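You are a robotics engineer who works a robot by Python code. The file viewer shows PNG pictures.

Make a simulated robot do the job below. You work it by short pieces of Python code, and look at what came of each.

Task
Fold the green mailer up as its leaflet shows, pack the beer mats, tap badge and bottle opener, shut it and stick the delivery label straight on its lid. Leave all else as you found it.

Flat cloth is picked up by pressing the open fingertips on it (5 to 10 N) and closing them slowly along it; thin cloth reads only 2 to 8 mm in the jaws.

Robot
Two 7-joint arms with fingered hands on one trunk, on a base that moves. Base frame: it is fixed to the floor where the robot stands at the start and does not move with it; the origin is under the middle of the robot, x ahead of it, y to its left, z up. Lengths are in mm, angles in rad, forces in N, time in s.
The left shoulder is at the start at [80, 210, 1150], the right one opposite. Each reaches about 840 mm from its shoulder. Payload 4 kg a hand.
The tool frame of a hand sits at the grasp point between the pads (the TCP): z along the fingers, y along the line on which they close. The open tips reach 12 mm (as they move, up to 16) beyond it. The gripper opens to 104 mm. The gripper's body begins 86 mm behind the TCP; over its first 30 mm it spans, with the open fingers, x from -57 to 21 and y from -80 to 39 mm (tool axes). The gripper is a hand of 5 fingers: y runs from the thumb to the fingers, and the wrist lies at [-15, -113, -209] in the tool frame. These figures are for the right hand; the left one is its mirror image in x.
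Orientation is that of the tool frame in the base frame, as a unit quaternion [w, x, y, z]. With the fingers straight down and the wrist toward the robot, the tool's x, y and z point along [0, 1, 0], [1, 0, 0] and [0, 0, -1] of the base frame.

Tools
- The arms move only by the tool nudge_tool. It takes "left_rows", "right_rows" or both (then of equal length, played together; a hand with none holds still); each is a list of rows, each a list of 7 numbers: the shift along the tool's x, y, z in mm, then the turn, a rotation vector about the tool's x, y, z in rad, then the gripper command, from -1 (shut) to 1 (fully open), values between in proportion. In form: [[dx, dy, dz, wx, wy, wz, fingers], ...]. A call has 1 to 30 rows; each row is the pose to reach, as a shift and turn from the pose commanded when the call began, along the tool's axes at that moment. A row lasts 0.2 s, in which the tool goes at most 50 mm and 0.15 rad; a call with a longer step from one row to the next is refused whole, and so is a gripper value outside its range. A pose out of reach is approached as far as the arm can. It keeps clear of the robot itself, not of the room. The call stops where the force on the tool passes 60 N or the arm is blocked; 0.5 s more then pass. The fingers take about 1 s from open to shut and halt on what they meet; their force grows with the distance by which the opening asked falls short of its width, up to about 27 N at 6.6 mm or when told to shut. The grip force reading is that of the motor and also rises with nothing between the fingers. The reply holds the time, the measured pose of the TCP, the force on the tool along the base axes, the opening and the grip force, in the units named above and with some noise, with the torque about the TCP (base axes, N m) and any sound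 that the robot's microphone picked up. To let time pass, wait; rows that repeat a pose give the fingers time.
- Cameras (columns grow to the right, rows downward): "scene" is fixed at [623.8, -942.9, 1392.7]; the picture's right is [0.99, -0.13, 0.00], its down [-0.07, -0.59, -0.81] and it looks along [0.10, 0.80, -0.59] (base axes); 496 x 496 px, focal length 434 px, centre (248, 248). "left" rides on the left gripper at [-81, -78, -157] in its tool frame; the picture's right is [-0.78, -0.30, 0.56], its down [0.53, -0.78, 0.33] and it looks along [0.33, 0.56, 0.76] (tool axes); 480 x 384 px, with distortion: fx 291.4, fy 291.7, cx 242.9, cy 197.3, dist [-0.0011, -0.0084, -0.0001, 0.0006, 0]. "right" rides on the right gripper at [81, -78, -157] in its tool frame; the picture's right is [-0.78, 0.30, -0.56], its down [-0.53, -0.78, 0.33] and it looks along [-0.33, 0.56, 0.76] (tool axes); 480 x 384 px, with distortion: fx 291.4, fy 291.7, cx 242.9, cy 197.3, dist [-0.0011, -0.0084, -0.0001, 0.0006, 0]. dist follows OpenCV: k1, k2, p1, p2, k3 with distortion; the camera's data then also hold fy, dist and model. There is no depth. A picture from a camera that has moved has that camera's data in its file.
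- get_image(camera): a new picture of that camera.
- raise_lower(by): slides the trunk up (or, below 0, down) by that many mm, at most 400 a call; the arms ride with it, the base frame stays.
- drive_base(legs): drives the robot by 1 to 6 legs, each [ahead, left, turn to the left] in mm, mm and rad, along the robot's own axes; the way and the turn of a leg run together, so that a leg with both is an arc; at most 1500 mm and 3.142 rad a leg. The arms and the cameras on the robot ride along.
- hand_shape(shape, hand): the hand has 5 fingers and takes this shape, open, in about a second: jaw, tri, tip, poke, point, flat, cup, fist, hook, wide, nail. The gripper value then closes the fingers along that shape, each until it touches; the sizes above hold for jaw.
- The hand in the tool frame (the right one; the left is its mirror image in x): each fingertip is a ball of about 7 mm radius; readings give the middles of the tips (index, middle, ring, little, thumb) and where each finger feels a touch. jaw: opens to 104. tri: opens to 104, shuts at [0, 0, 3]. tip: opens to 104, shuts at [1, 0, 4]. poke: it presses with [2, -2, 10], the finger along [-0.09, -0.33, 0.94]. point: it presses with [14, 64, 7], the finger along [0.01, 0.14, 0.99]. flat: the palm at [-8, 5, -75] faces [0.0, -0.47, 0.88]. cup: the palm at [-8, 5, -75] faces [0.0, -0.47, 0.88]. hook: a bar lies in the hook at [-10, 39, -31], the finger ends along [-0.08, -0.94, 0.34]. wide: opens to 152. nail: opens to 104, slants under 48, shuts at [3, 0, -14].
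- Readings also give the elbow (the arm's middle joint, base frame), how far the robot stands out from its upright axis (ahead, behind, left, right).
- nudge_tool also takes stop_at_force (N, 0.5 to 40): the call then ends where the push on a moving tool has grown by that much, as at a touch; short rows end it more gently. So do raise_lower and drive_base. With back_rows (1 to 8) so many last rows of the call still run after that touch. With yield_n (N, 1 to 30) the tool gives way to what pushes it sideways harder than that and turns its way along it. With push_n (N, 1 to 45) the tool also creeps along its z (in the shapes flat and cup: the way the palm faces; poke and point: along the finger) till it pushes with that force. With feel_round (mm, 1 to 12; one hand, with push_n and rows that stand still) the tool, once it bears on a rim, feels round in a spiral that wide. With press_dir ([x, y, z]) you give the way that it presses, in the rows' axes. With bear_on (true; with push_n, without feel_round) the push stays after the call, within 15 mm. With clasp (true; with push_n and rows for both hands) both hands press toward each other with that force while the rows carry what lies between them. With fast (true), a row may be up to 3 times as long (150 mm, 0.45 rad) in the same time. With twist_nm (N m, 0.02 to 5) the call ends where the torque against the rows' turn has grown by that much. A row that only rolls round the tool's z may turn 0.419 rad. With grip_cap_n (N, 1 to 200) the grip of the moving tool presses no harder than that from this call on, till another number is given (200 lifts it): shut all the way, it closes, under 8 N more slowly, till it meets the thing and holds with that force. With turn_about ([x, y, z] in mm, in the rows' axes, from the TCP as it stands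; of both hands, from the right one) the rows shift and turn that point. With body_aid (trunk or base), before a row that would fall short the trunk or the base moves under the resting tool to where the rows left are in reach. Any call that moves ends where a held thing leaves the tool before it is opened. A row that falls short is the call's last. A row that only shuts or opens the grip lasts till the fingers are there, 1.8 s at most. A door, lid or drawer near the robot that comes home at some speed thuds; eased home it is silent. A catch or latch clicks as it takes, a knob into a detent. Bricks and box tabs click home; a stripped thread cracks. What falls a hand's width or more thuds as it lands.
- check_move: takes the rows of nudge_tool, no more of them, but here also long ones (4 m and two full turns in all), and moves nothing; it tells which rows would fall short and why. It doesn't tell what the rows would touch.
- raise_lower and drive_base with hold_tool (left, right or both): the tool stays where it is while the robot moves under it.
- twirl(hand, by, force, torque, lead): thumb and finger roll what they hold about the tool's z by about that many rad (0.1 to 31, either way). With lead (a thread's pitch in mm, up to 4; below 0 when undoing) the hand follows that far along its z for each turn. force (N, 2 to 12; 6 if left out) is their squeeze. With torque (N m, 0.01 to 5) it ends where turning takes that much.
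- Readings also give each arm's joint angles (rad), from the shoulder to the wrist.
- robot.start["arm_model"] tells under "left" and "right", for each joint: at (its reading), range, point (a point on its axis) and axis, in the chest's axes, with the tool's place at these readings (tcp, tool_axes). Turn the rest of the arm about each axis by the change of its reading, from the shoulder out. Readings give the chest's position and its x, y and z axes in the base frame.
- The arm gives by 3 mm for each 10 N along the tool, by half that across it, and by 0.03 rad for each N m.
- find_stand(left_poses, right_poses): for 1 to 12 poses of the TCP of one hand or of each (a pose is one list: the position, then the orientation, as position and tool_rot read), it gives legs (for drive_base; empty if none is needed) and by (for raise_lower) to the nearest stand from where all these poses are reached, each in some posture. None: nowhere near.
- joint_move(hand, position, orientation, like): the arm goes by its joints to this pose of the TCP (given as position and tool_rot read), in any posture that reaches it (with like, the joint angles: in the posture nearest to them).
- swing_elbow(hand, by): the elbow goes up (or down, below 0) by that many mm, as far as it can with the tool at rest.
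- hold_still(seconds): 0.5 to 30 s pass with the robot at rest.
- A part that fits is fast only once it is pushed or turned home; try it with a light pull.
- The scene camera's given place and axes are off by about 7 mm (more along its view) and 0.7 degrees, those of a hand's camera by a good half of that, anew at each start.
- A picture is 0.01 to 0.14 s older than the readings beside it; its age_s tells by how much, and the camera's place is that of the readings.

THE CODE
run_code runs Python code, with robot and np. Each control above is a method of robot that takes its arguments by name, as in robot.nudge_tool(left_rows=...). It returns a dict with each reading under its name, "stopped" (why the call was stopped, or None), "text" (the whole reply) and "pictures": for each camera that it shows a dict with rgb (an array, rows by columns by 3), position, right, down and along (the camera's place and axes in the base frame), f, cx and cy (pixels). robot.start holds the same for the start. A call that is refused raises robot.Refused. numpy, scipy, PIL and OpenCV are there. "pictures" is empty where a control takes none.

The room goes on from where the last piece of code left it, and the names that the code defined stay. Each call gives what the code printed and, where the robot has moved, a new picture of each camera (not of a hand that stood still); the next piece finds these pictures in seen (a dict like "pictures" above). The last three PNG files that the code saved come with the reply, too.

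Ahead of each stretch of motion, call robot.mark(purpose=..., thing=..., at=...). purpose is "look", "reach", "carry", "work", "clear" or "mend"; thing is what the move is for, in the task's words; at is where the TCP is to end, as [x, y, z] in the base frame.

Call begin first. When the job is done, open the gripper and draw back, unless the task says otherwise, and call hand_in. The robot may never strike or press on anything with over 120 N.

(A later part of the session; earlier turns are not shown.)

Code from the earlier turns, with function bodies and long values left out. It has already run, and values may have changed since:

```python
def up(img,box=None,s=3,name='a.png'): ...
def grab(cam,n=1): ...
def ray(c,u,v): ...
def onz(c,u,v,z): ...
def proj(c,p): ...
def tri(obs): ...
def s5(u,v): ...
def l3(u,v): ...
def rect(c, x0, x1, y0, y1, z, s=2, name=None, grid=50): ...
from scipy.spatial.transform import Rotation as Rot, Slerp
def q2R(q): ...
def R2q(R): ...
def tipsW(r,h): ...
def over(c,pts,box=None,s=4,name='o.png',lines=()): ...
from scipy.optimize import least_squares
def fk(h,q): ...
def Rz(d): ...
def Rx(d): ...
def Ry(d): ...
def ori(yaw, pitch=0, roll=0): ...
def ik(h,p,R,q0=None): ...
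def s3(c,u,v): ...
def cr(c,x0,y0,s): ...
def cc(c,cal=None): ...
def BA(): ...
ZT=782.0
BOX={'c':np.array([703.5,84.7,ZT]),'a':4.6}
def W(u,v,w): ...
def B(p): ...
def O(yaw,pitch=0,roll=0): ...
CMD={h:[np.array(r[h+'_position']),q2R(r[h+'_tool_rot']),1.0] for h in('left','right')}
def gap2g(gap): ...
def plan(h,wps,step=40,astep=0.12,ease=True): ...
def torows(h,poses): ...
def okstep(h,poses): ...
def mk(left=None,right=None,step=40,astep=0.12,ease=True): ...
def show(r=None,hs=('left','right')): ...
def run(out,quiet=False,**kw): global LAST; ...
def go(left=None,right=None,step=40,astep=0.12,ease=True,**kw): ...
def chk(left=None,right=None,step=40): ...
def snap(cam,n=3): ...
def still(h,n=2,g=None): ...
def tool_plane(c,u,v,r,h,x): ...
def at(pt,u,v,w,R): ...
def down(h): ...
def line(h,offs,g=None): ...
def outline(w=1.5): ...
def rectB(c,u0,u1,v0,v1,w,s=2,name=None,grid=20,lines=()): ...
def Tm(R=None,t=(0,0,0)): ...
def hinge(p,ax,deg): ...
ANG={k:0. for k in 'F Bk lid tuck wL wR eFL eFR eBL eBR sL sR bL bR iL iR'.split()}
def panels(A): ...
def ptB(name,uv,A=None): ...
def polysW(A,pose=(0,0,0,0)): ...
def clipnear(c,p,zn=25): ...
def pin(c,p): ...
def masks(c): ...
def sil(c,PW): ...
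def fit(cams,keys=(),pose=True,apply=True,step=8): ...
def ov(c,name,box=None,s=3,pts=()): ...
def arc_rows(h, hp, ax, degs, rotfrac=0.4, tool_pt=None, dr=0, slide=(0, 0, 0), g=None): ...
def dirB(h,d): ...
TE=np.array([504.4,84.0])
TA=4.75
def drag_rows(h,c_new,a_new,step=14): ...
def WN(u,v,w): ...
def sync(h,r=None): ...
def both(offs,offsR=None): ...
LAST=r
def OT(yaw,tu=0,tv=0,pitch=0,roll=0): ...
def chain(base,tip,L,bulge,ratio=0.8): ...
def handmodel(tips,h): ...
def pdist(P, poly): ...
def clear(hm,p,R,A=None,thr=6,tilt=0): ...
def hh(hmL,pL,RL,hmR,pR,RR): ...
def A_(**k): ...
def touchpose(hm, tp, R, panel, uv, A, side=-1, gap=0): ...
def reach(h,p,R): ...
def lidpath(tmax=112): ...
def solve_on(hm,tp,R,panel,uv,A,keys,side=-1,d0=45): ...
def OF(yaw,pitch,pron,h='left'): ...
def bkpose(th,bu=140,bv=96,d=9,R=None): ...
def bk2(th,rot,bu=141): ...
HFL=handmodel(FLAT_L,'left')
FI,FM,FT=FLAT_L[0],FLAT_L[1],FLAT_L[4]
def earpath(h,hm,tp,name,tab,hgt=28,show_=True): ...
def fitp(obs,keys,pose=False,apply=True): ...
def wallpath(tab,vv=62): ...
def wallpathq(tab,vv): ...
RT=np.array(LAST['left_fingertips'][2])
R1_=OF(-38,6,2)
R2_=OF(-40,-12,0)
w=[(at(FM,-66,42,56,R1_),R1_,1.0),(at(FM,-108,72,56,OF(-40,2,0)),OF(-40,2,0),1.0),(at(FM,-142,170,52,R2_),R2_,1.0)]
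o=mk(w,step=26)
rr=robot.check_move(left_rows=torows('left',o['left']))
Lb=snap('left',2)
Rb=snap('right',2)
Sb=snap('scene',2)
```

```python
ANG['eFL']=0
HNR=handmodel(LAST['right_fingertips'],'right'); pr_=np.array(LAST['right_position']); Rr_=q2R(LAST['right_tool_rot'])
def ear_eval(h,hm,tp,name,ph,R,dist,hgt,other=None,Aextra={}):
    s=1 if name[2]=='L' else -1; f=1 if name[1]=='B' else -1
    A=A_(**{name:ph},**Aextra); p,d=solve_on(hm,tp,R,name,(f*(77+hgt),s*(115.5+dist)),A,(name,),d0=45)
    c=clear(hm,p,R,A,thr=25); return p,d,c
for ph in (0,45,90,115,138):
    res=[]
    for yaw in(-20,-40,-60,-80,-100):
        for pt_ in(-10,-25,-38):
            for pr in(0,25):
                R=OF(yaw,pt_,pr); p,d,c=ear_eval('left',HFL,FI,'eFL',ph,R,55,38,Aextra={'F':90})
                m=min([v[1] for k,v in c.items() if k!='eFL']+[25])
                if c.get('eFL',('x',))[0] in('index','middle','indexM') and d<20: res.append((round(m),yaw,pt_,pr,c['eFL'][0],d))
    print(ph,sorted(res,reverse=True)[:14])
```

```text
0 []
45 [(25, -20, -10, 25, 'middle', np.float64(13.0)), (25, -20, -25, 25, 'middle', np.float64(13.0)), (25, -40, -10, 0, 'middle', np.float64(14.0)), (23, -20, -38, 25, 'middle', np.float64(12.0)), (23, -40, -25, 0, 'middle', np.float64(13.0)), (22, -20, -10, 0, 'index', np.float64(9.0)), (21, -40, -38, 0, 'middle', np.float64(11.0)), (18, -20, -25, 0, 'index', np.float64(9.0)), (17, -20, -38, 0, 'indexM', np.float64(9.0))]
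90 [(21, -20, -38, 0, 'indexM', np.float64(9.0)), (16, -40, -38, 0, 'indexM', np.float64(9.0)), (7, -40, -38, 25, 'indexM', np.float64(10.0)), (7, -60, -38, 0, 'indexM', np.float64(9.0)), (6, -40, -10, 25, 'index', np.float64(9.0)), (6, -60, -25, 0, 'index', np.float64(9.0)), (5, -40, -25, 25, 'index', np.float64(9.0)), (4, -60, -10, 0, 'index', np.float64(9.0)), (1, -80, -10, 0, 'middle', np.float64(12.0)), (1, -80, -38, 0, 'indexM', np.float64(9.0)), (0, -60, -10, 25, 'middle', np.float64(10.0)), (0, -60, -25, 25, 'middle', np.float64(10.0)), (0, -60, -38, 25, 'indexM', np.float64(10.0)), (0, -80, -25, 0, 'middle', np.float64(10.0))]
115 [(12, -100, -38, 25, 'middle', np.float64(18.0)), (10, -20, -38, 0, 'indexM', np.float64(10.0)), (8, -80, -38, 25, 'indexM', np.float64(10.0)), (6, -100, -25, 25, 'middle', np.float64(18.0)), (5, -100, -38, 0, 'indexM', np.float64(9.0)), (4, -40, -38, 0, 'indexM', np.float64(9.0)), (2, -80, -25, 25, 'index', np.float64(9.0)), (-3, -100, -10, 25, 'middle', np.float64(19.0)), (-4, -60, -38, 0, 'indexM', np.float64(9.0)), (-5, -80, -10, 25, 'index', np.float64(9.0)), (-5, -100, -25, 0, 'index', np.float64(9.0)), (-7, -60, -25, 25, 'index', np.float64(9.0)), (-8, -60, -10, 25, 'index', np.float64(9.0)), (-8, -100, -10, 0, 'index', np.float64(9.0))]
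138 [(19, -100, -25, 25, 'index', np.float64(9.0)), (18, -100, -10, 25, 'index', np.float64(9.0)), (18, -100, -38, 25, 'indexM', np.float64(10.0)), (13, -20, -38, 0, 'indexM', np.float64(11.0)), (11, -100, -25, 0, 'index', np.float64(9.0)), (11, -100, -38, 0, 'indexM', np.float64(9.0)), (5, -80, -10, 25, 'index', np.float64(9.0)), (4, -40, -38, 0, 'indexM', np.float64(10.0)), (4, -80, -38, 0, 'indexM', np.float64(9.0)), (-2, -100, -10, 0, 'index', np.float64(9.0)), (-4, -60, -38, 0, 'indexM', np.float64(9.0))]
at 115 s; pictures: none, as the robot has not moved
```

```python
sync('left')
def ear2(h,hm,tp,name,tab,Aextra={},other=None):
    out=[]
    for ph,R,dist,hg in tab:
        p,d,c=ear_eval(h,hm,tp,name,ph,R,dist,hg,Aextra=Aextra); out.append((p,R,CMD[h][2]))
        print(ph,d,np.round(B(p+R@tp)),{k:v for k,v in c.items() if v[1]<16},reach(h,p,R)[:2],hh(hm,p,R,*other) if other else '')
    return out
tab=[(ph,OF(y,pt_,pr),ds,hg) for ph,y,pt_,pr,ds,hg in [(0,-22,-18,-8,50,32),(25,-20,-22,-6,52,34),(50,-18,-27,-4,54,36),(75,-16,-31,0,55,38),(100,-14,-34,0,56,38),(120,-12,-35,0,56,38),(138,-10,-35,0,56,38)]]
w=ear2('left',HFL,FI,'eFL',tab,{'F':91},(HNR,pr_,Rr_))
w0=(w[0][0]-Rz(BOX['a'])@[14,0,0],w[0][1],1.0)
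o=mk([w0]+w,step=20); rr=robot.check_move(left_rows=torows('left',o['left'])); print(rr['text'])
```

```text
0 23.0 [-99. 166.  32.] {'eFL': ('middle', -1.0, '-')} (0, np.float64(0.24)) ('index', 'indexM', 162)
25 13.0 [-66. 168.  34.] {'eFL': ('middle', -0.3, '-')} (0, np.float64(0.12)) ('index', 'indexM', 147)
50 9.0 [-41. 157.  35.] {'F': ('thumb', 12.6, '+'), 'eFL': ('index', -0.3, '-')} (0, np.float64(0.04)) ('index', 'indexM', 126)
75 19.0 [-28. 148.  37.] {'F': ('thumb', 14.0, '+'), 'eFL': ('thumb', -0.6, '-')} (0, np.float64(0.08)) ('thumb', 'indexP', 111)
100 28.0 [-16. 133.  37.] {'eFL': ('thumb', -0.0, '-')} (0, np.float64(0.22)) ('thumb', 'indexP', 91)
120 11.0 [-22.  97.  37.] {'eBL': ('middle', 10.7, '-'), 'eFL': ('indexM', -0.8, '-')} (0, np.float64(0.19)) ('thumb', 'indexP', 63)
138 13.0 [-29.  83.  37.] {'F': ('thumb', 14.9, '+'), 'eFL': ('indexM', -0.5, '-')} (0, np.float64(0.23)) ('index', 'indexM', 54)
every row is in reach
left fingertips at the last pose, as now bent (base frame): [[545.0, 169.0, 820.0], [558.0, 187.0, 812.0], [559.0, 210.0, 819.0], [553.0, 235.0, 842.0], [522.0, 144.0, 862.0]]
at 115 s; pictures: scene
```

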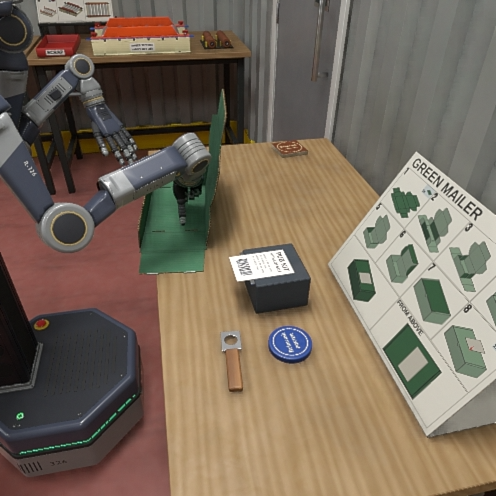

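```python
tab=[(ph,OF(y,pt_,pr),ds,hg) for ph,y,pt_,pr,ds,hg in [(0,-20,-18,-8,50,33),(25,-19,-22,-7,52,37),(50,-18,-27,-6,54,42),(75,-16,-31,-4,55,44),(100,-14,-34,-2,55,44),(120,-13,-35,0,55,43),(138,-12,-35,0,55,42)]]
w=ear2('left',HFL,FI,'eFL',tab,{'F':90},(HNR,pr_,Rr_))
w0=(w[0][0]-Rz(BOX['a'])@[16,0,0],w[0][1],1.0)
o=mk([w0]+w,step=20); rr=robot.check_move(left_rows=torows('left',o['left'])); print(rr['text']); assert 'every row' in rr['text']
robot.mark(purpose='work',thing='fold the front left ear in',at=w[-1][0].tolist())
r=run(o); assert not r['stopped']
Lb=snap('left',2);Rb=snap('right',2);Sb=snap('scene',2)
ANG.update(eFL=135,F=86); fit([Sb,Rb,Lb],['F','eFL'],step=5)
ov(Rb,'r.png',None,2);ov(Lb,'l.png',None,2)
```

```text
0 23.0 [-100.  166.   33.] {'eFL': ('middle', -0.2, '-')} (0, np.float64(0.26)) ('index', 'indexM', 162)
25 12.0 [-66. 168.  37.] {'eFL': ('middle', -0.4, '-')} (0, np.float64(0.11)) ('index', 'indexM', 146)
50 9.0 [-41. 157.  42.] {'F': ('thumb', 13.9, '+'), 'eFL': ('index', -0.3, '-')} (0, np.float64(0.02)) ('index', 'indexM', 127)
75 9.0 [-26. 138.  44.] {'eFL': ('index', -0.3, '-')} (0, np.float64(0.12)) ('thumb', 'indexP', 102)
100 9.0 [-21. 115.  44.] {'eFL': ('indexM', -0.8, '-')} (0, np.float64(0.23)) ('thumb', 'indexP', 79)
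120 10.0 [-24.  97.  43.] {'eBL': ('middle', 13.5, '-'), 'eFL': ('indexM', -0.8, '-')} (0, np.float64(0.3)) ('index', 'indexM', 65)
138 11.0 [-32.  82.  42.] {'F': ('thumb', 14.6, '+'), 'eFL': ('indexM', -0.7, '-')} (0, np.float64(0.26)) ('index', 'indexM', 56)
every row is in reach
left fingertips at the last pose, as now bent (base frame): [[542.0, 168.0, 825.0], [556.0, 187.0, 816.0], [557.0, 209.0, 824.0], [552.0, 234.0, 847.0], [518.0, 145.0, 867.0]]
t 120.5 stopped None {'left_touch': [[-18.0, 90.3, -42.2], None, None, None, None], 'right_touch': [[2.0, 56.2, 8.9], None, None, None, [-5.4, -58.4, 9.6]]}
  left box [-120.1  111.9   78.1] err [-1.6 -0.6  0.5] 0.007 F [ 0.1  1.7 -0.7] gap 0.1 gf 0.1 elb [252.  81. 958.]
     tips [[-20.3, 76.3, 49.1], [-21.0, 102.1, 33.5], [-21.6, 122.6, 42.9], [-28.5, 147.3, 65.0], [-57.4, 57.5, 84.4]]
  right box [ 12.8 -31.9  10.2] err [2.8 0.1 8.8] 0.007 F [ 3.7  0.6 31.4] gap 90.5 gf 0.0 elb [ 377. -225.  938.]
     tips [[8.5, 19.7, 5.5], [25.8, -34.7, 56.2], [41.8, -36.4, 63.6], [54.8, -36.1, 69.9], [16.7, -85.0, 6.7]]
   left_touch: [[-18.0, 90.3, -42.2], -, -, -, -] | right_still pressing with: 29 | right_touch: [[2.0, 56.2, 8.9], -, -, -, [-5.4, -58.4, 9.6]] | left joints allow a turn about the tool's z of: [2.618, -3.316]
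fit 22510 -> 18732 pose [ 0.3 -0.5 -0.2] {'F': np.float64(89.9), 'eFL': np.float64(137.2)}
at 121 s; pictures: scene, left, r.png, l.png
```

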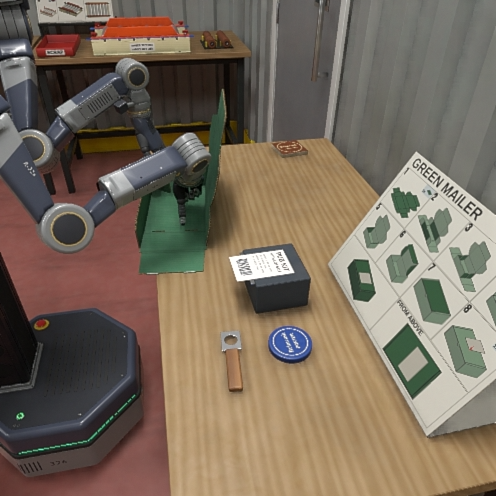

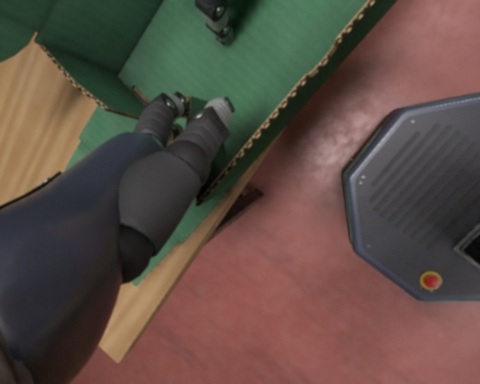

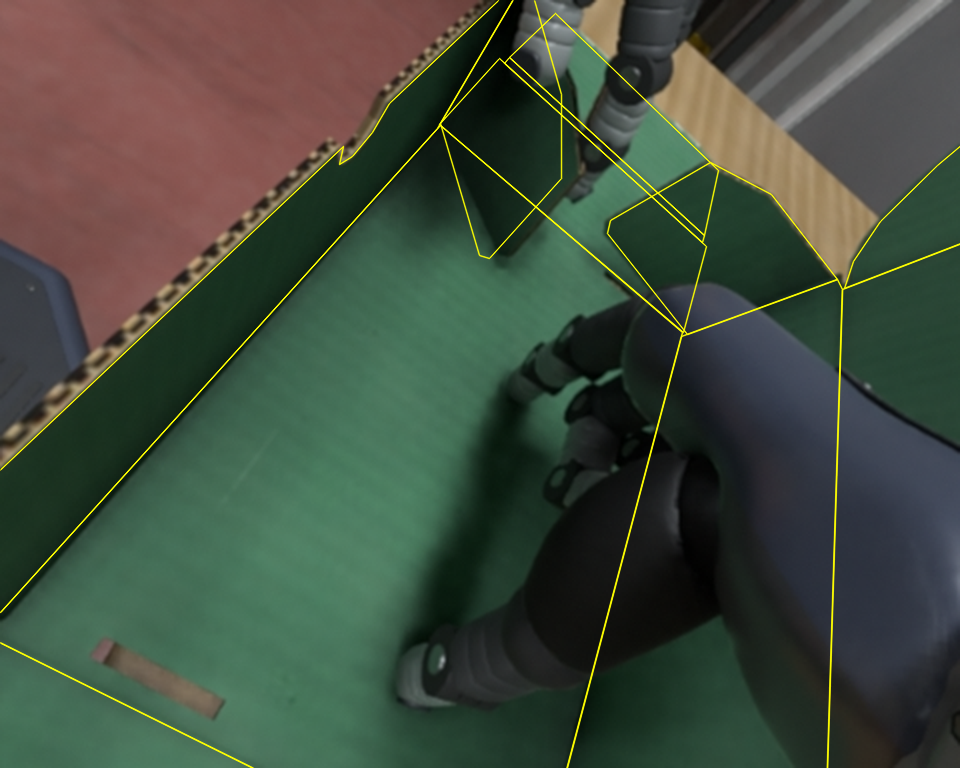

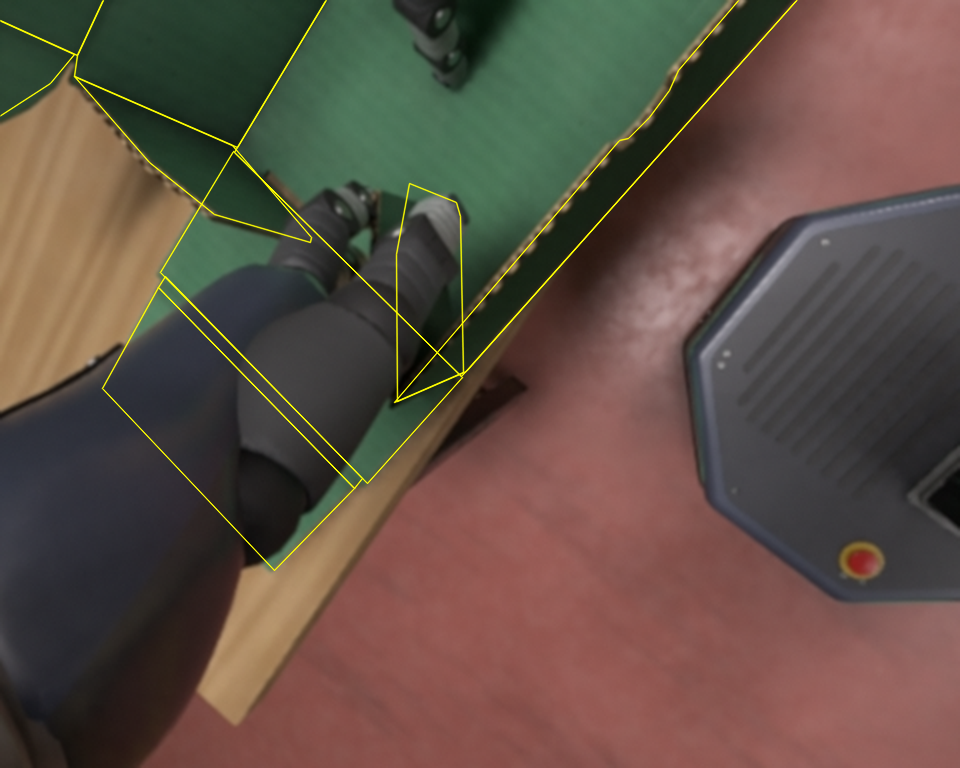

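```python
r_=cr(Rb,0,0,2); fitp([(r_(578,172),'eFL',(-134,188)),(r_(510,252),'eFL',(-85,188)),(r_(576,95),'eFL',(-146,164))],['eFL'])
sync('left');sync('right')
Ra=OF(-16,-30,-3); Rs=OF(-26,0,-8)
Lw=[(at(FI,-20,128,46,Ra),Ra,1.0),(at(FI,-35,185,48,OF(-20,-20,-5)),OF(-20,-20,-5),1.0),(at(FI,-120,215,42,Rs),Rs,1.0)]
o=mk(Lw,step=28); rr=robot.check_move(left_rows=torows('left',o['left'])); print(rr['text'].split('\n')[0]); assert 'every row' in rr['text']
robot.mark(purpose='clear',thing='front left ear',at=Lw[-1][0].tolist())
r=run(o); assert not r['stopped']
Lb=snap('left',2);Rb=snap('right',2);Sb=snap('scene',2)
ANG.update(eFL=86,F=88); fit([Sb,Rb,Lb],['F','eFL','Bk'],step=4)
ov(Rb,'r.png',None,2);ov(Lb,'l.png',None,2)
Rp=OT(90,-20)
print(clear(HNR,W(-67,4,16),Rp,thr=12),reach('right',W(-67,4,16),Rp))
```

```text
{'eFL': np.float64(129.8)} [] res [ 1.6  4.  -1.5  3.3 -0.4  1. ]
every row is in reach
t 123.1 stopped None {'right_touch': [[-0.3, 50.1, 9.5], None, None, None, [-5.3, -58.4, 8.8]]}
  left box [-204.4  259.7   18.9] err [1.2 2.  0.6] 0.01 F [-0.5 -0.1  0.5] gap 0.1 gf 0.1 elb [ 432.  166. 1021.]
     tips [[-117.6, 217.5, 44.2], [-99.8, 234.6, 37.6], [-101.4, 257.0, 40.2], [-114.0, 287.2, 48.9], [-164.1, 207.6, 69.8]]
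  right box [ 14.  -31.2  10.6] err [2.3 0.2 9.8] 0.006 F [ 3.7  0.7 28.1] gap 93.5 gf 0.0 elb [ 377. -227.  938.]
     tips [[9.1, 17.9, 5.9], [27.0, -34.2, 56.6], [43.0, -35.9, 64.0], [55.9, -35.6, 70.4], [19.0, -85.8, 7.4]]
   right_still pressing with: 29 | right_touch: [[-0.3, 50.1, 9.5], -, -, -, [-5.3, -58.4, 8.8]] | left joints allow a turn about the tool's z of: [0.698, -1.92]
fit 18017 -> 17446 pose [-0.2  1.   0.1] {'F': np.float64(87.5), 'eFL': np.float64(88.0), 'Bk': np.float64(78.4)}
{'base': ('index', 3.4, '+'), 'F': ('thumb', 1.0, '+'), 'table': ('index', 6.0)} (0, np.float64(0.72), [400.0, -260.0, 965.0])
at 123 s; pictures: scene, right, left, r.png, l.png
```

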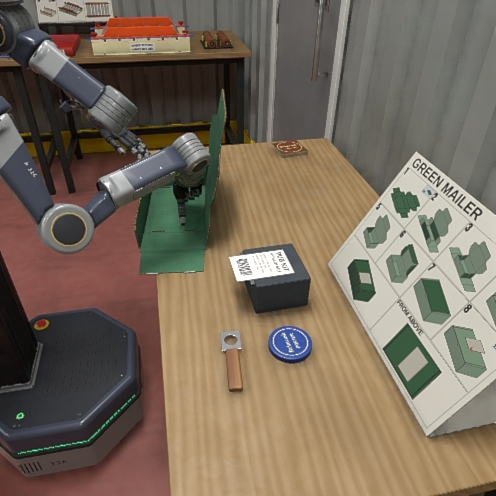

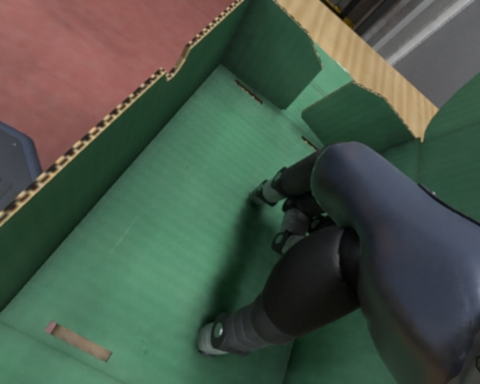

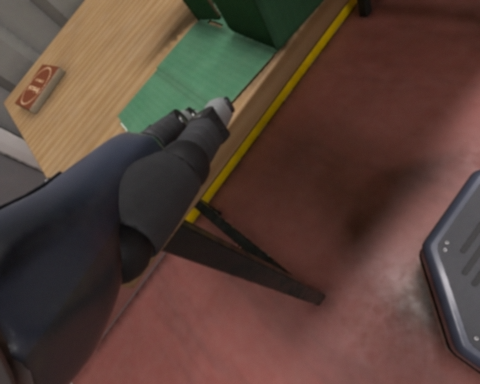

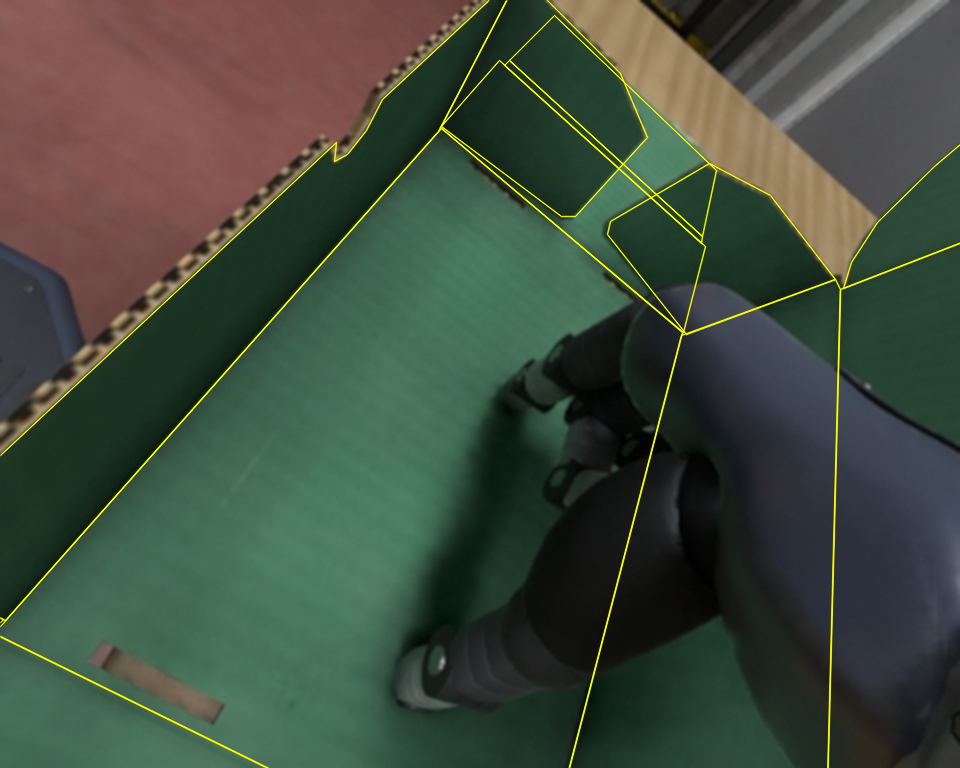

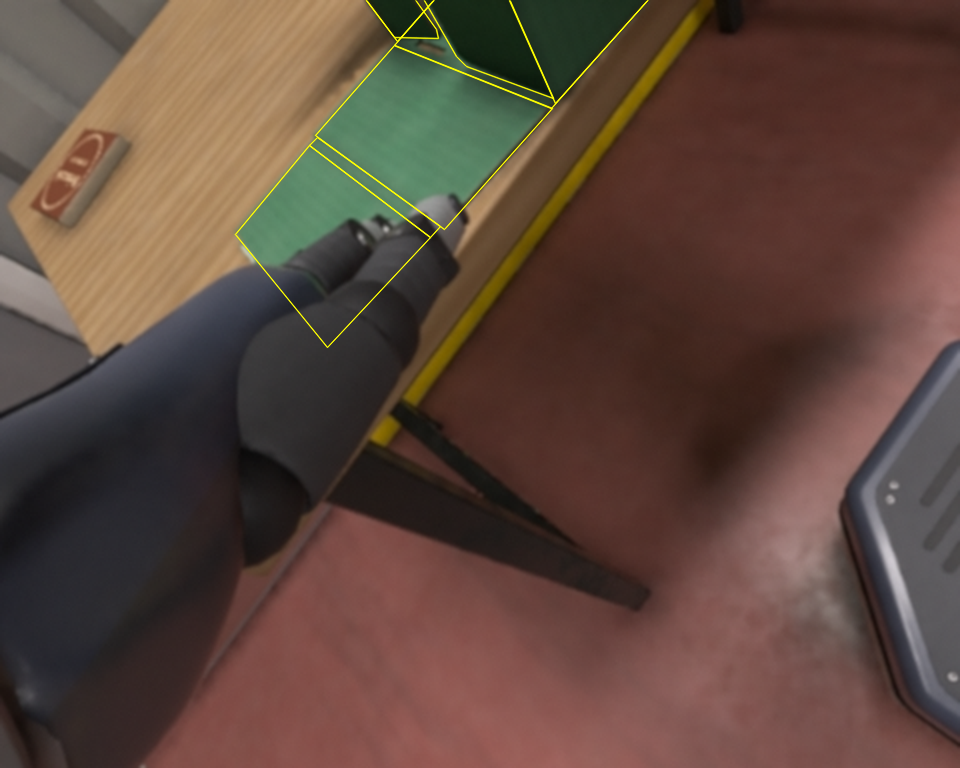

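```python
sync('right')
cN=np.array([554.5,86,ZT]);aN=5.3; da=aN-BOX['a']
p1=W(-67,4,17); p2=cN+Rz(da)@(p1-BOX['c']); R2_=Rz(da)@Rp
robot.mark(purpose='mend',thing='pull the mailer back over the table edge',at=p2.tolist())
r=go(right=[(W(12,-29,21),None,None),(W(-35,-6,21),OT(90,-14),None),(W(-61,4,17),Rp,None,24),(p1,Rp,None,8),(p2,R2_,None,7)],step=24,astep=0.09); assert not r['stopped']
BOX['c']=cN.copy();BOX['a']=aN
Lb=snap('left',2);Rb=snap('right',2);Sb=snap('scene',2)
fit([Sb,Rb,Lb],['F','Bk'],step=6);print(BOX)
ov(Lb,'l.png',None,2);ov(Sb,'s.png',(60,40,340,300),4)
print(LAST['left_joint angles'])
```

```text
t 125.3 stopped None {'right_touch': [[5.3, 51.1, 5.9], None, None, None, None]}
  left box [-202.1  257.5   18.7] err [2.8 0.5 0.4] 0.009 F [-1.  -0.3  0.1] gap 0.1 gf 0.0 elb [ 432.  169. 1021.]
     tips [[-115.3, 215.2, 43.6], [-97.5, 232.2, 36.8], [-99.0, 254.7, 39.4], [-111.5, 284.9, 48.1], [-161.6, 205.4, 69.5]]
  right box [-90.1  -4.1  14.2] err [-4.6  0.9 -2.8] 0.021 F [-0.1  0.1 -0.5] gap 88.1 gf 0.0 elb [ 352. -211.  923.]
     tips [[-98.1, 46.4, 11.7], [-64.3, -5.2, 54.5], [-46.8, -6.1, 57.0], [-32.6, -5.0, 59.3], [-83.3, -57.0, 10.0]]
   right_touch: [[5.3, 51.1, 5.9], -, -, -, -] | right joints allow a turn about the tool's z of: [1.571, -2.269]
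fit 24069 -> 16874 pose [-3.8 -2.3 -2.9] {'F': np.float64(87.5), 'Bk': np.float64(78.6)}
{'c': array([550.95975181,  83.32110816, 782.        ]), 'a': np.float64(2.3982212010736608)}
[-0.38, 0.909, 2.161, 2.066, -0.346, -2.019, -2.316]
at 125 s; pictures: scene, right, l.png, s.png
```

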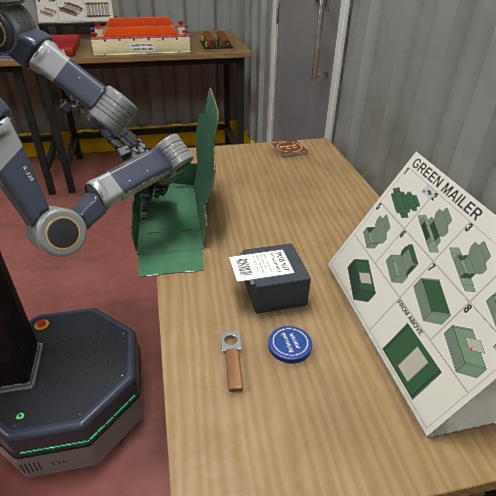

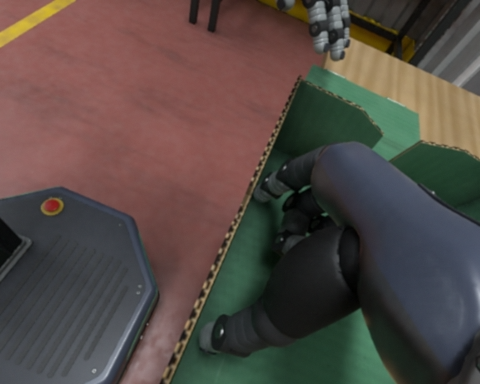

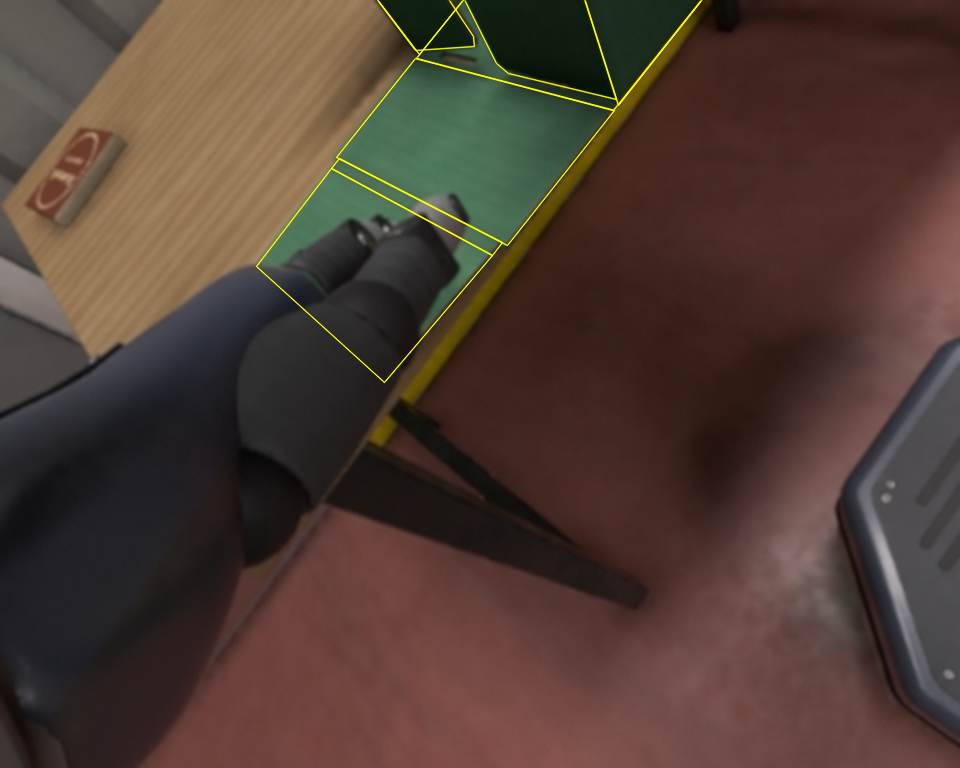

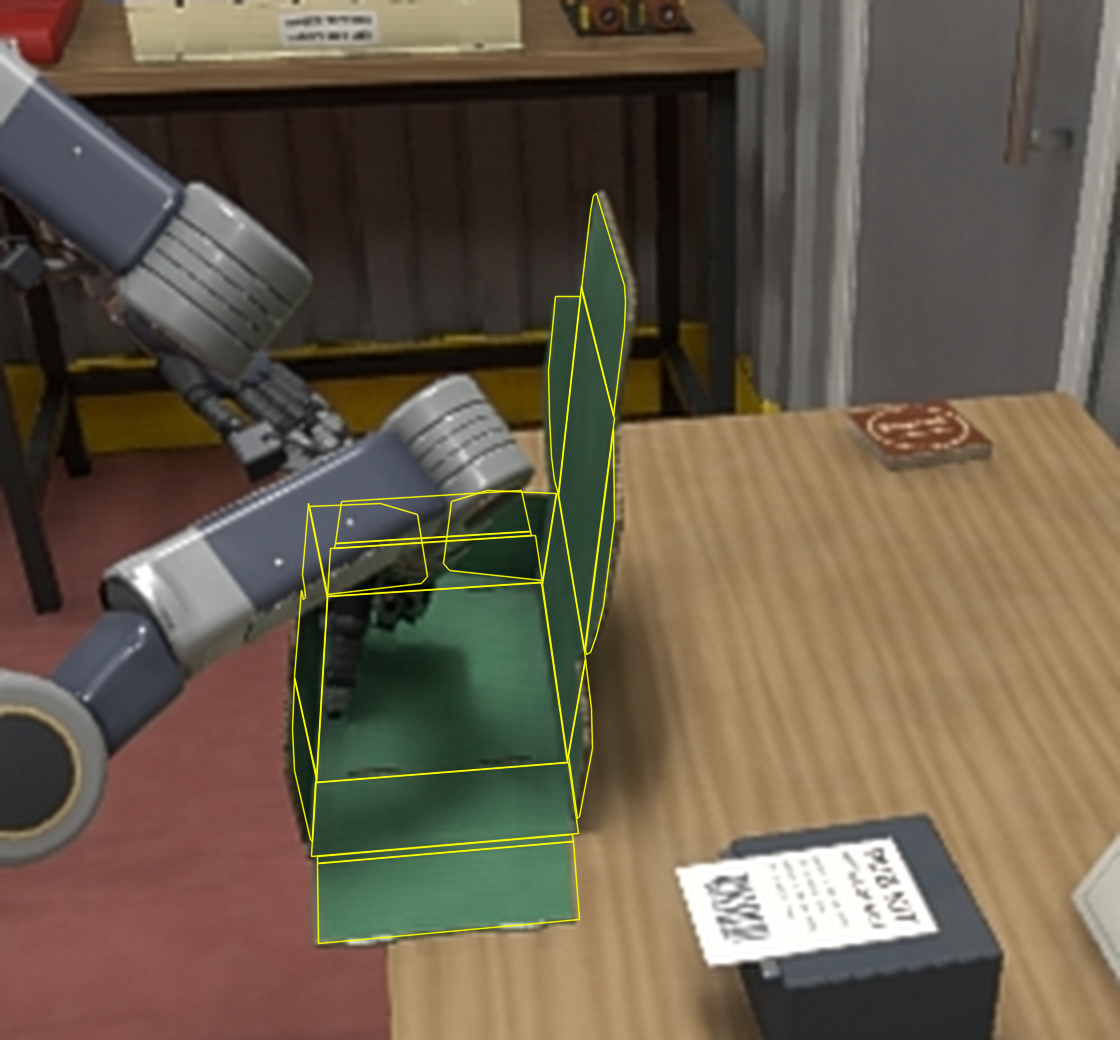

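```python
sync('left');sync('right')
def edge_u(v): 
    n=np.array([np.cos(np.radians(TA)),np.sin(np.radians(TA))]); return float((TE-W(0,v,0)[:2])@n/np.cos(np.radians(TA-BOX['a'])))
def clear(hm,p,R,A=None,thr=6,tilt=0):
    names,C,rad=hm; Xw=p+C@R.T; X=B(Xw); res={}
    for k,(T,l) in panels(ANG if A is None else A).items():
        Q=(X-T[:3,3])@T[:3,:3]; Q[:,2]+=0.6; d2=np.maximum(pdist(Q[:,:2],l),0); d=np.hypot(d2,Q[:,2])-rad-1.2
        i=d.argmin()
        if d[i]<thr: res[k]=(names[i],round(float(d[i]),1),'+' if Q[i,2]>0 else '-')
    n=np.array([np.cos(np.radians(TA)),np.sin(np.radians(TA))]); s=(Xw[:,:2]-TE)@n
    d=np.hypot(np.maximum(-s,0),np.maximum(X[:,2]+2,0))-rad; i=d.argmin()
    if d[i]<thr: res['table']=(names[i],round(float(d[i]),1))
    return res
print(edge_u(190),edge_u(-190))
def sidepath(h,hm,tp,tab):
    s=1 if h=='left' else -1; n='L' if s>0 else 'R'; out=[]
    for th,yaw,pt_,pr,uu,rad in tab:
        A=A_(**{'s'+n:th}); R=OF(yaw*s,pt_,pr,h); p,d=solve_on(hm,tp,R,'s'+n,(uu,s*(118.5+rad)),A,('s'+n,'b'+n,'i'+n),d0=45); out.append((p,R,1.0))
        print(th,d,np.round(B(p+R@tp)),clear(hm,p,R,A,thr=9),reach(h,p,R))
    return out
tabA=[(0,-14,10,0,-76,58),(12,-15,10,0,-74,60),(25,-20,8,0,-60,62),(45,-32,6,0,-45,62),(65,-46,4,0,-35,62),(86,-60,0,0,-30,60)]
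wA=sidepath('left',HFL,FI,tabA)
R0_=wA[0][1]; q0=B(wA[0][0]+R0_@FI)
Lw=[(at(FI,-112,186,18,R0_),R0_,1.0),(at(FI,-104,q0[1],q0[2]-2,R0_),R0_,1.0),(at(FI,q0[0],q0[1],q0[2]-3,R0_),R0_,1.0)]
o=mk(Lw+wA[1:],step=25); print(robot.check_move(left_rows=torows('left',o['left']))['text'])
```

```text
-54.18586845984984 -38.579515299439386
0 17.0 [-76. 176. -17.] {'sL': ('middleM', 0.4, '-'), 'bL': ('middleM', -0.2, '-'), 'iL': ('ring', -0.5, '-'), 'table': ('middle', -2.0)} (42, np.float64(0.0), [414.0, 133.0, 1021.0])
12 15.0 [-74. 180.  -2.] {'sL': ('index', -0.3, '-'), 'bL': ('middleM', 1.8, '-'), 'iL': ('middleM', 1.4, '-'), 'table': ('middle', -4.4)} (32, np.float64(0.0), [419.0, 133.0, 1027.0])
25 23.0 [-60. 184.   5.] {'sL': ('indexM', -0.0, '-'), 'bL': ('indexM', 1.7, '-'), 'iL': ('indexM', 2.2, '-'), 'table': ('middle', -1.7)} (4, np.float64(0.0), [409.0, 111.0, 1031.0])
45 17.0 [-45. 174.  32.] {'sL': ('indexM', 2.3, '-'), 'bL': ('indexM', 1.3, '-'), 'iL': ('indexM', -0.4, '-')} (0, np.float64(0.14), [322.0, 91.0, 975.0])
65 9.0 [-35. 153.  52.] {'sL': ('index', -0.3, '-'), 'bL': ('index', 1.2, '-'), 'iL': ('indexM', 2.1, '-')} (0, np.float64(0.0), [366.0, 106.0, 993.0])
86 9.0 [-30. 132.  59.] {'eFL': ('index', 5.1, '-'), 'sL': ('index', -0.3, '-'), 'bL': ('index', 6.4, '-')} (0, np.float64(0.2), [459.0, 119.0, 1117.0])
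left hand would fall short: row 3, 4, 5, 6, 7, 8 (row 3: joint 3 at its end (1 is at the shoulder); short by 13.0 mm and 0.052 rad; another posture of the arm reaches the last pose; with body_aid the robot looks for a place from which the rows are in reach)
left fingertips at the last pose, as now bent (base frame): [[513.0, 212.0, 841.0], [538.0, 215.0, 837.0], [551.0, 234.0, 841.0], [559.0, 265.0, 853.0], [468.0, 231.0, 864.0]]
at 125 s; pictures: scene
```

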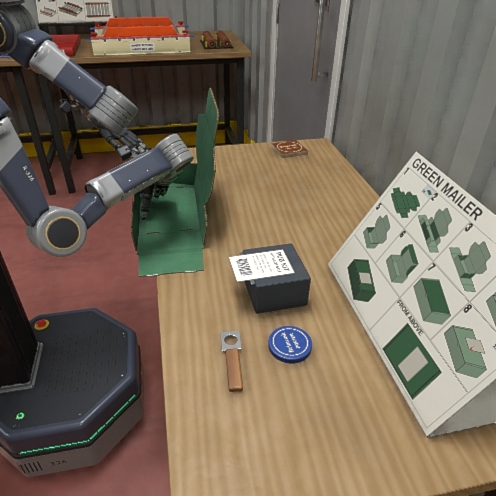

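```python
Rh3=OT(89,-2); ph3=W(-6,-46,13)
robot.mark(purpose='reach',thing='mailer base',at=ph3.tolist())
r=go(right=[(W(-55,-6,21),OT(91,-16),None),(W(-14,-40,21),Rh3,None),(ph3,Rh3,None)],step=24,quiet=True); assert not r['stopped']
r=run(still('right',5),push_n=26,bear_on=True,press_dir=down('right'),quiet=True)
robot.mark(purpose='mend',thing='left elbow out of its cramped posture',at=CMD['left'][0].tolist())
r=robot.swing_elbow(hand='left',by=-150); LAST=r; show(); print(r['left_joint angles'])
sync('left')
o=mk(Lw+wA[1:],step=25); print(robot.check_move(left_rows=torows('left',o['left']))['text'])
```

```text
t 129.7 stopped None {'right_touch': [[-0.8, 51.3, 8.6], None, None, None, [-0.4, -59.7, 8.6]]}
  left box [-159.2  274.7   18.5] err [-2.   0.1 -0.2] 0.002 F [ 0.5 -0.1 -0.1] gap 0.1 gf 0.2 elb [ 432.  166. 1024.]
     tips [[-76.3, 225.1, 43.5], [-57.1, 240.5, 36.7], [-56.8, 263.0, 39.3], [-66.6, 294.2, 48.1], [-123.4, 219.3, 69.3]]
  right box [ -6.7 -45.4  10.7] err [-0.5  0.1  7.4] 0.004 F [-2.9  0.6 25.2] gap 92.0 gf 0.1 elb [ 328. -228.  917.]
     tips [[-6.2, 5.2, 5.0], [3.9, -49.4, 57.2], [19.3, -52.7, 65.3], [31.9, -53.6, 72.3], [-8.3, -99.6, 7.8]]
   left hand out of reach, approached as far as the arm can: row 1 | right_still pressing with: 26 | right_touch: [[-0.8, 51.3, 8.6], -, -, -, [-0.4, -59.7, 8.6]]
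[-0.382, 0.909, 2.164, 2.059, -0.346, -2.011, -2.314]
left hand would fall short: row 3, 4, 5, 6, 7, 8 (row 3: joint 3, 6 at its end (1 is at the shoulder); short by 14.0 mm and 0.052 rad; another posture of the arm reaches the last pose; with body_aid the robot looks for a place from which the rows are in reach)
left fingertips at the last pose, as now bent (base frame): [[515.0, 212.0, 841.0], [540.0, 215.0, 837.0], [553.0, 234.0, 841.0], [561.0, 265.0, 853.0], [470.0, 231.0, 864.0]]
at 130 s; pictures: scene, right
```

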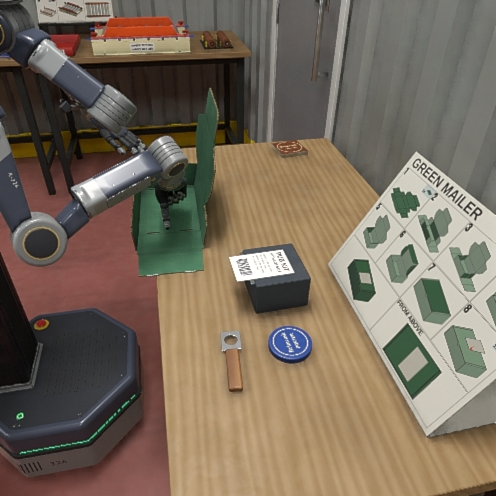

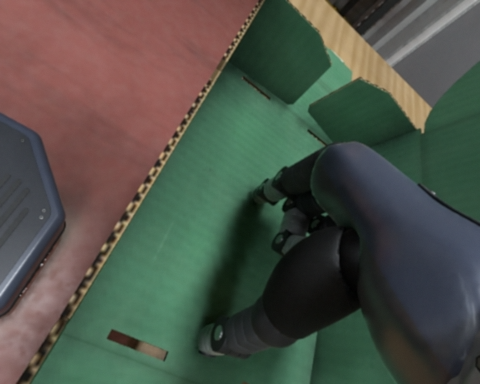

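```python
def toC(p,R): Cx=np.array(LAST['chest axes']); return Cx@(p-LAST['chest position']),Cx@R
def frC(p,R): Cx=np.array(LAST['chest axes']); return Cx.T@p+LAST['chest position'],Cx.T@R
q_now=np.array(LAST['left_joint angles'])
for name,pose in [('pre',(at(FI,-118,190,22,OF(-22,10,0)),OF(-22,10,0))),('pre2',(at(FI,-118,190,22,OF(-35,10,0)),OF(-35,10,0)))]:
  for seed in ([0.2,-0.4,0,2.0,0,-0.6,0],[0.6,-0.3,0.5,2.1,0,-1.0,-0.8],[1.2,-0.5,0.3,2.1,0.6,-1.4,-1.6]):
    q,e,mg,el=ik('left',*toC(*pose),np.array(seed)); print(name,np.round(q,2),round(e,1),round(mg,2),np.round(frC(el,np.eye(3))[0]))
    for t in (.2,.4,.6,.8):
        p,R,pts=fk('left',q_now+(q-q_now)*t); p,R=frC(p,R); print('    ',t,np.round(B(p+R@FI)),clear(HFL,p,R,thr=15),np.round(frC(pts[3],R)[0]))
```

```text
pre [ 0.52 -0.7   0.41  2.06  1.09 -1.26 -1.5 ] 0.0 0.45 [ 33. 132. 980.]
     0.2 [-107.  385.   43.] {} [367. 214. 952.]
     0.4 [-118.  454.   63.] {} [278. 239. 909.]
     0.6 [-113.  429.   51.] {} [180. 231. 899.]
     0.8 [-114.  327.   20.] {} [ 93. 192. 925.]
pre [ 0.52 -0.7   0.41  2.06  1.09 -1.26 -1.5 ] 0.0 0.45 [ 33. 132. 980.]
     0.2 [-107.  385.   43.] {} [367. 214. 952.]
     0.4 [-118.  454.   63.] {} [278. 239. 909.]
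     0.6 [-113.  429.   51.] {} [180. 231. 899.]
     0.8 [-114.  327.   20.] {} [ 93. 192. 925.]
pre [ 0.52 -0.7   0.41  2.06  1.09 -1.26 -1.5 ] 0.0 0.45 [ 33. 132. 980.]
     0.2 [-107.  385.   43.] {} [367. 214. 952.]
     0.4 [-118.  454.   63.] {} [278. 239. 909.]
     0.6 [-113.  429.   51.] {} [180. 231. 899.]
     0.8 [-114.  327.   20.] {} [ 93. 192. 925.]
pre2 [ 0.04 -0.63  0.69  1.97  1.2  -1.32 -1.48] 0.0 0.53 [ 15. 219. 964.]
     0.2 [-88. 355.  39.] {} [367. 198. 955.]
     0.4 [-77. 409.  57.] {} [284. 223. 912.]
     0.6 [-64. 382.  55.] {} [190. 236. 899.]
     0.8 [-77. 297.  33.] {} [ 96. 234. 917.]
pre2 [ 0.04 -0.63  0.69  1.97  1.2  -1.32 -1.48] 0.0 0.53 [ 15. 219. 964.]
     0.2 [-88. 355.  39.] {} [367. 198. 955.]
     0.4 [-77. 409.  57.] {} [284. 223. 912.]
     0.6 [-64. 382.  55.] {} [190. 236. 899.]
     0.8 [-77. 297.  33.] {} [ 96. 234. 917.]
pre2 [ 0.08 -0.61  0.68  1.97  1.19 -1.34 -1.49] 0.0 0.54 [ 20. 214. 961.]
     0.2 [-88. 355.  39.] {} [368. 199. 956.]
     0.4 [-79. 409.  57.] {} [287. 224. 912.]
     0.6 [-67. 383.  54.] {} [193. 236. 899.]
     0.8 [-79. 299.  32.] {} [101. 231. 916.]
at 130 s; pictures: none, as the robot has not moved
```

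```python
tabA=[(0,-24,10,0,-80,56),(12,-25,10,0,-78,58),(25,-28,8,0,-68,60),(45,-36,6,0,-50,62),(65,-48,4,0,-38,62),(86,-60,0,0,-30,60)]
wA=sidepath('left',HFL,FI,tabA)
R0_=wA[0][1]; q0=B(wA[0][0]+R0_@FI)
Lw=[(at(FI,-114,186,14,R0_),R0_,1.0),(at(FI,-104,q0[1],q0[2]-2,R0_),R0_,1.0),(at(FI,q0[0],q0[1],q0[2]-3,R0_),R0_,1.0)]
def chk2(h,w,step=45,astep=0.14):
    o=mk(**{h:w},step=step,astep=astep)[h]; n=len(o); idx=np.unique(np.linspace(0,n-1,min(n,30)).round().astype(int))
    return n,robot.check_move(**{h+'_rows':torows(h,[o[i] for i in idx])})['text'].split('\n')[0][:170]
for v_,yaw,pt_,w_ in [(230,0,10,40),(260,-5,15,40),(300,-10,10,40),(330,5,10,40),(260,15,20,30),(220,-25,35,30),(380,0,10,45)]:
    R=OF(yaw,pt_,0); print((v_,yaw,pt_),chk2('left',[(at(FI,-112,v_,w_,R),R,1.0)]+Lw+wA[1:]))
```

```text
0 20.0 [-80. 174. -20.] {'sL': ('middleM', 1.9, '-'), 'bL': ('middleM', 2.0, '-'), 'iL': ('little', -0.2, '-'), 'table': ('ring', -3.4)} (14, np.float64(0.0), [411.0, 143.0, 1016.0])
12 13.0 [-78. 178.  -1.] {'sL': ('index', 0.8, '-'), 'bL': ('middleM', -0.4, '-'), 'iL': ('middleM', -0.5, '-'), 'table': ('ring', -4.8)} (4, np.float64(0.0), [417.0, 141.0, 1025.0])
25 19.0 [-68. 181.   8.] {'sL': ('indexM', -0.4, '-'), 'bL': ('indexM', 1.9, '-'), 'iL': ('indexM', 4.6, '-'), 'table': ('middle', 1.1)} (0, np.float64(0.04), [322.0, 90.0, 978.0])
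45 15.0 [-50. 173.  33.] {'sL': ('indexM', 1.3, '-'), 'bL': ('indexM', 0.5, '-'), 'iL': ('indexM', -0.9, '-')} (0, np.float64(0.12), [283.0, 105.0, 952.0])
65 9.0 [-38. 153.  52.] {'sL': ('index', -0.3, '-'), 'bL': ('index', 1.5, '-'), 'iL': ('indexM', 2.4, '-')} (0, np.float64(0.08), [430.0, 121.0, 1059.0])
86 9.0 [-30. 132.  59.] {'eFL': ('index', 5.1, '-'), 'sL': ('index', -0.3, '-'), 'bL': ('index', 6.4, '-')} (0, np.float64(0.2), [455.0, 118.0, 1116.0])
(230, 0, 10) (15, 'left hand would fall short: row 3, 4, 5, 6, 7, 8, 9 (row 3: joint 3 at its end (1 is at the shoulder); short by 4.0 mm and 0.035 rad; another posture of the arm reaches t')
(260, -5, 15) (14, 'left hand would fall short: row 5, 6, 7, 8 (row 5: joint 3, 6, 7 at its end (1 is at the shoulder); short by 9.0 mm and 0.035 rad; another posture of the arm reaches the ')
(300, -10, 10) (14, 'left hand would fall short: row 6, 7, 8 (row 6: joint 3, 7 at its end (1 is at the shoulder); short by 21.0 mm and 0.052 rad; another posture of the arm reaches the last ')
(330, 5, 10) (16, 'left hand would fall short: row 8, 9, 10 (row 8: joint 3, 6 at its end (1 is at the shoulder); short by 6.0 mm and 0.017 rad; another posture of the arm reaches the last ')
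(260, 15, 20) (19, 'left hand would fall short: row 4, 5, 6, 7, 8, 9, 10, 11, 12, 13 (row 4: joint 3 at its end (1 is at the shoulder); short by 11.0 mm and 0.122 rad; another posture of the')
(220, -25, 35) (16, 'left hand would fall short: row 4, 5, 6, 7, 8, 9, 10 (row 4: joint 6, 7 at its end (1 is at the shoulder); short by 8.0 mm and 0.105 rad; another posture of the arm reach')
(380, 0, 10) (19, 'left hand would fall short: row 10, 11, 12 (row 10: joint 3, 6 at its end (1 is at the shoulder); short by 16.0 mm and 0.052 rad; another posture of the arm reaches the l')
at 130 s; pictures: scene
```

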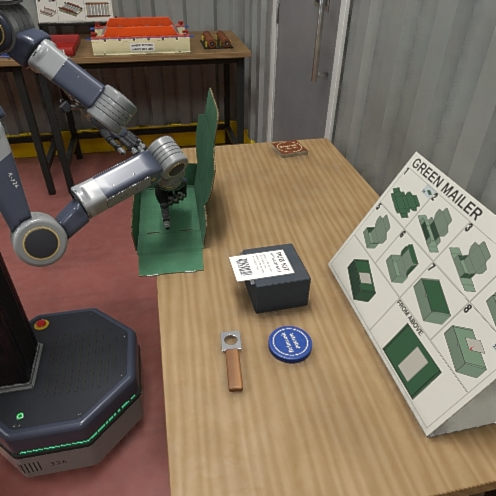

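```python
def selfmotion(h,p,R,q0,targets):
    pc,Rc=toC(p,R); q=np.array(q0,float); out=[]
    for j3 in targets:
        def f(x):
            pp,RR,_=fk(h,x); return np.r_[pp-pc,300*Rot.from_matrix(RR@Rc.T).as_rotvec(),100*(x[2]-j3),0.5*(x-q)]
        q=least_squares(f,q).x; out.append(q.copy())
    return np.array(out)
fw=np.array(LAST['chest axes'][0])
for back,R in [(0,CMD['left'][1]),(60,CMD['left'][1]),(90,CMD['left'][1]),(0,OF(-24,14,0)),(60,OF(-24,14,0)),(0,OF(-10,12,0))]:
    p=at(FI,-114,205,35,R)+fw*back
    Q=selfmotion('left',p,R,q_now,np.arange(2.1,0.2,-0.2)); print(back,'j6',np.round(Q[:,5],2),'j4',np.round(Q[[0,-1],3],2),'j2',np.round(Q[[0,-1],1],2),'j1',np.round(Q[[0,4,-1],0],2),'j7',np.round(Q[[0,-1],6],2))
```

```text
0 j6 [-2.07 -2.1  -2.14 -2.18 -2.23 -1.18 -1.11 -1.47 -1.64 -1.74] j4 [2.1  2.12] j2 [ 0.84 -0.39] j1 [-0.43 -0.47  0.73] j7 [-2.36 -1.32]
60 j6 [-1.96 -1.99 -2.01 -1.42 -1.27 -1.17 -1.37 -1.53 -1.6  -1.65] j4 [2.03 2.04] j2 [ 0.72 -0.25] j1 [-0.71 -0.71  0.5 ] j7 [-1.93 -1.12]
90 j6 [-1.88 -1.91 -1.92 -1.51 -1.32 -1.19 -1.49 -1.56 -1.6  -1.63] j4 [1.98 1.98] j2 [ 0.87 -0.17] j1 [-0.61 -0.81  0.42] j7 [-2.   -1.05]
0 j6 [-2.15 -2.17 -2.2  -2.22 -2.24 -2.26 -0.96 -0.9  -1.37 -1.59] j4 [1.98 2.  ] j2 [ 0.85 -0.51] j1 [-0.15 -0.2   0.92] j7 [-2.71 -1.67]
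60 j6 [-1.99 -2.   -2.01 -2.02 -2.01 -0.83 -0.76 -0.88 -1.23 -1.37] j4 [1.94 1.96] j2 [ 0.79 -0.43] j1 [-0.51 -0.54  0.6 ] j7 [-2.27 -1.44]
0 j6 [-2.06 -2.08 -2.1  -2.13 -2.15 -2.17 -2.2  -2.23 -0.62 -1.15] j4 [2.1  2.12] j2 [ 0.98 -0.81] j1 [-0.02 -0.09  0.74] j7 [-2.83 -1.51]
at 130 s; pictures: none, as the robot has not moved
```

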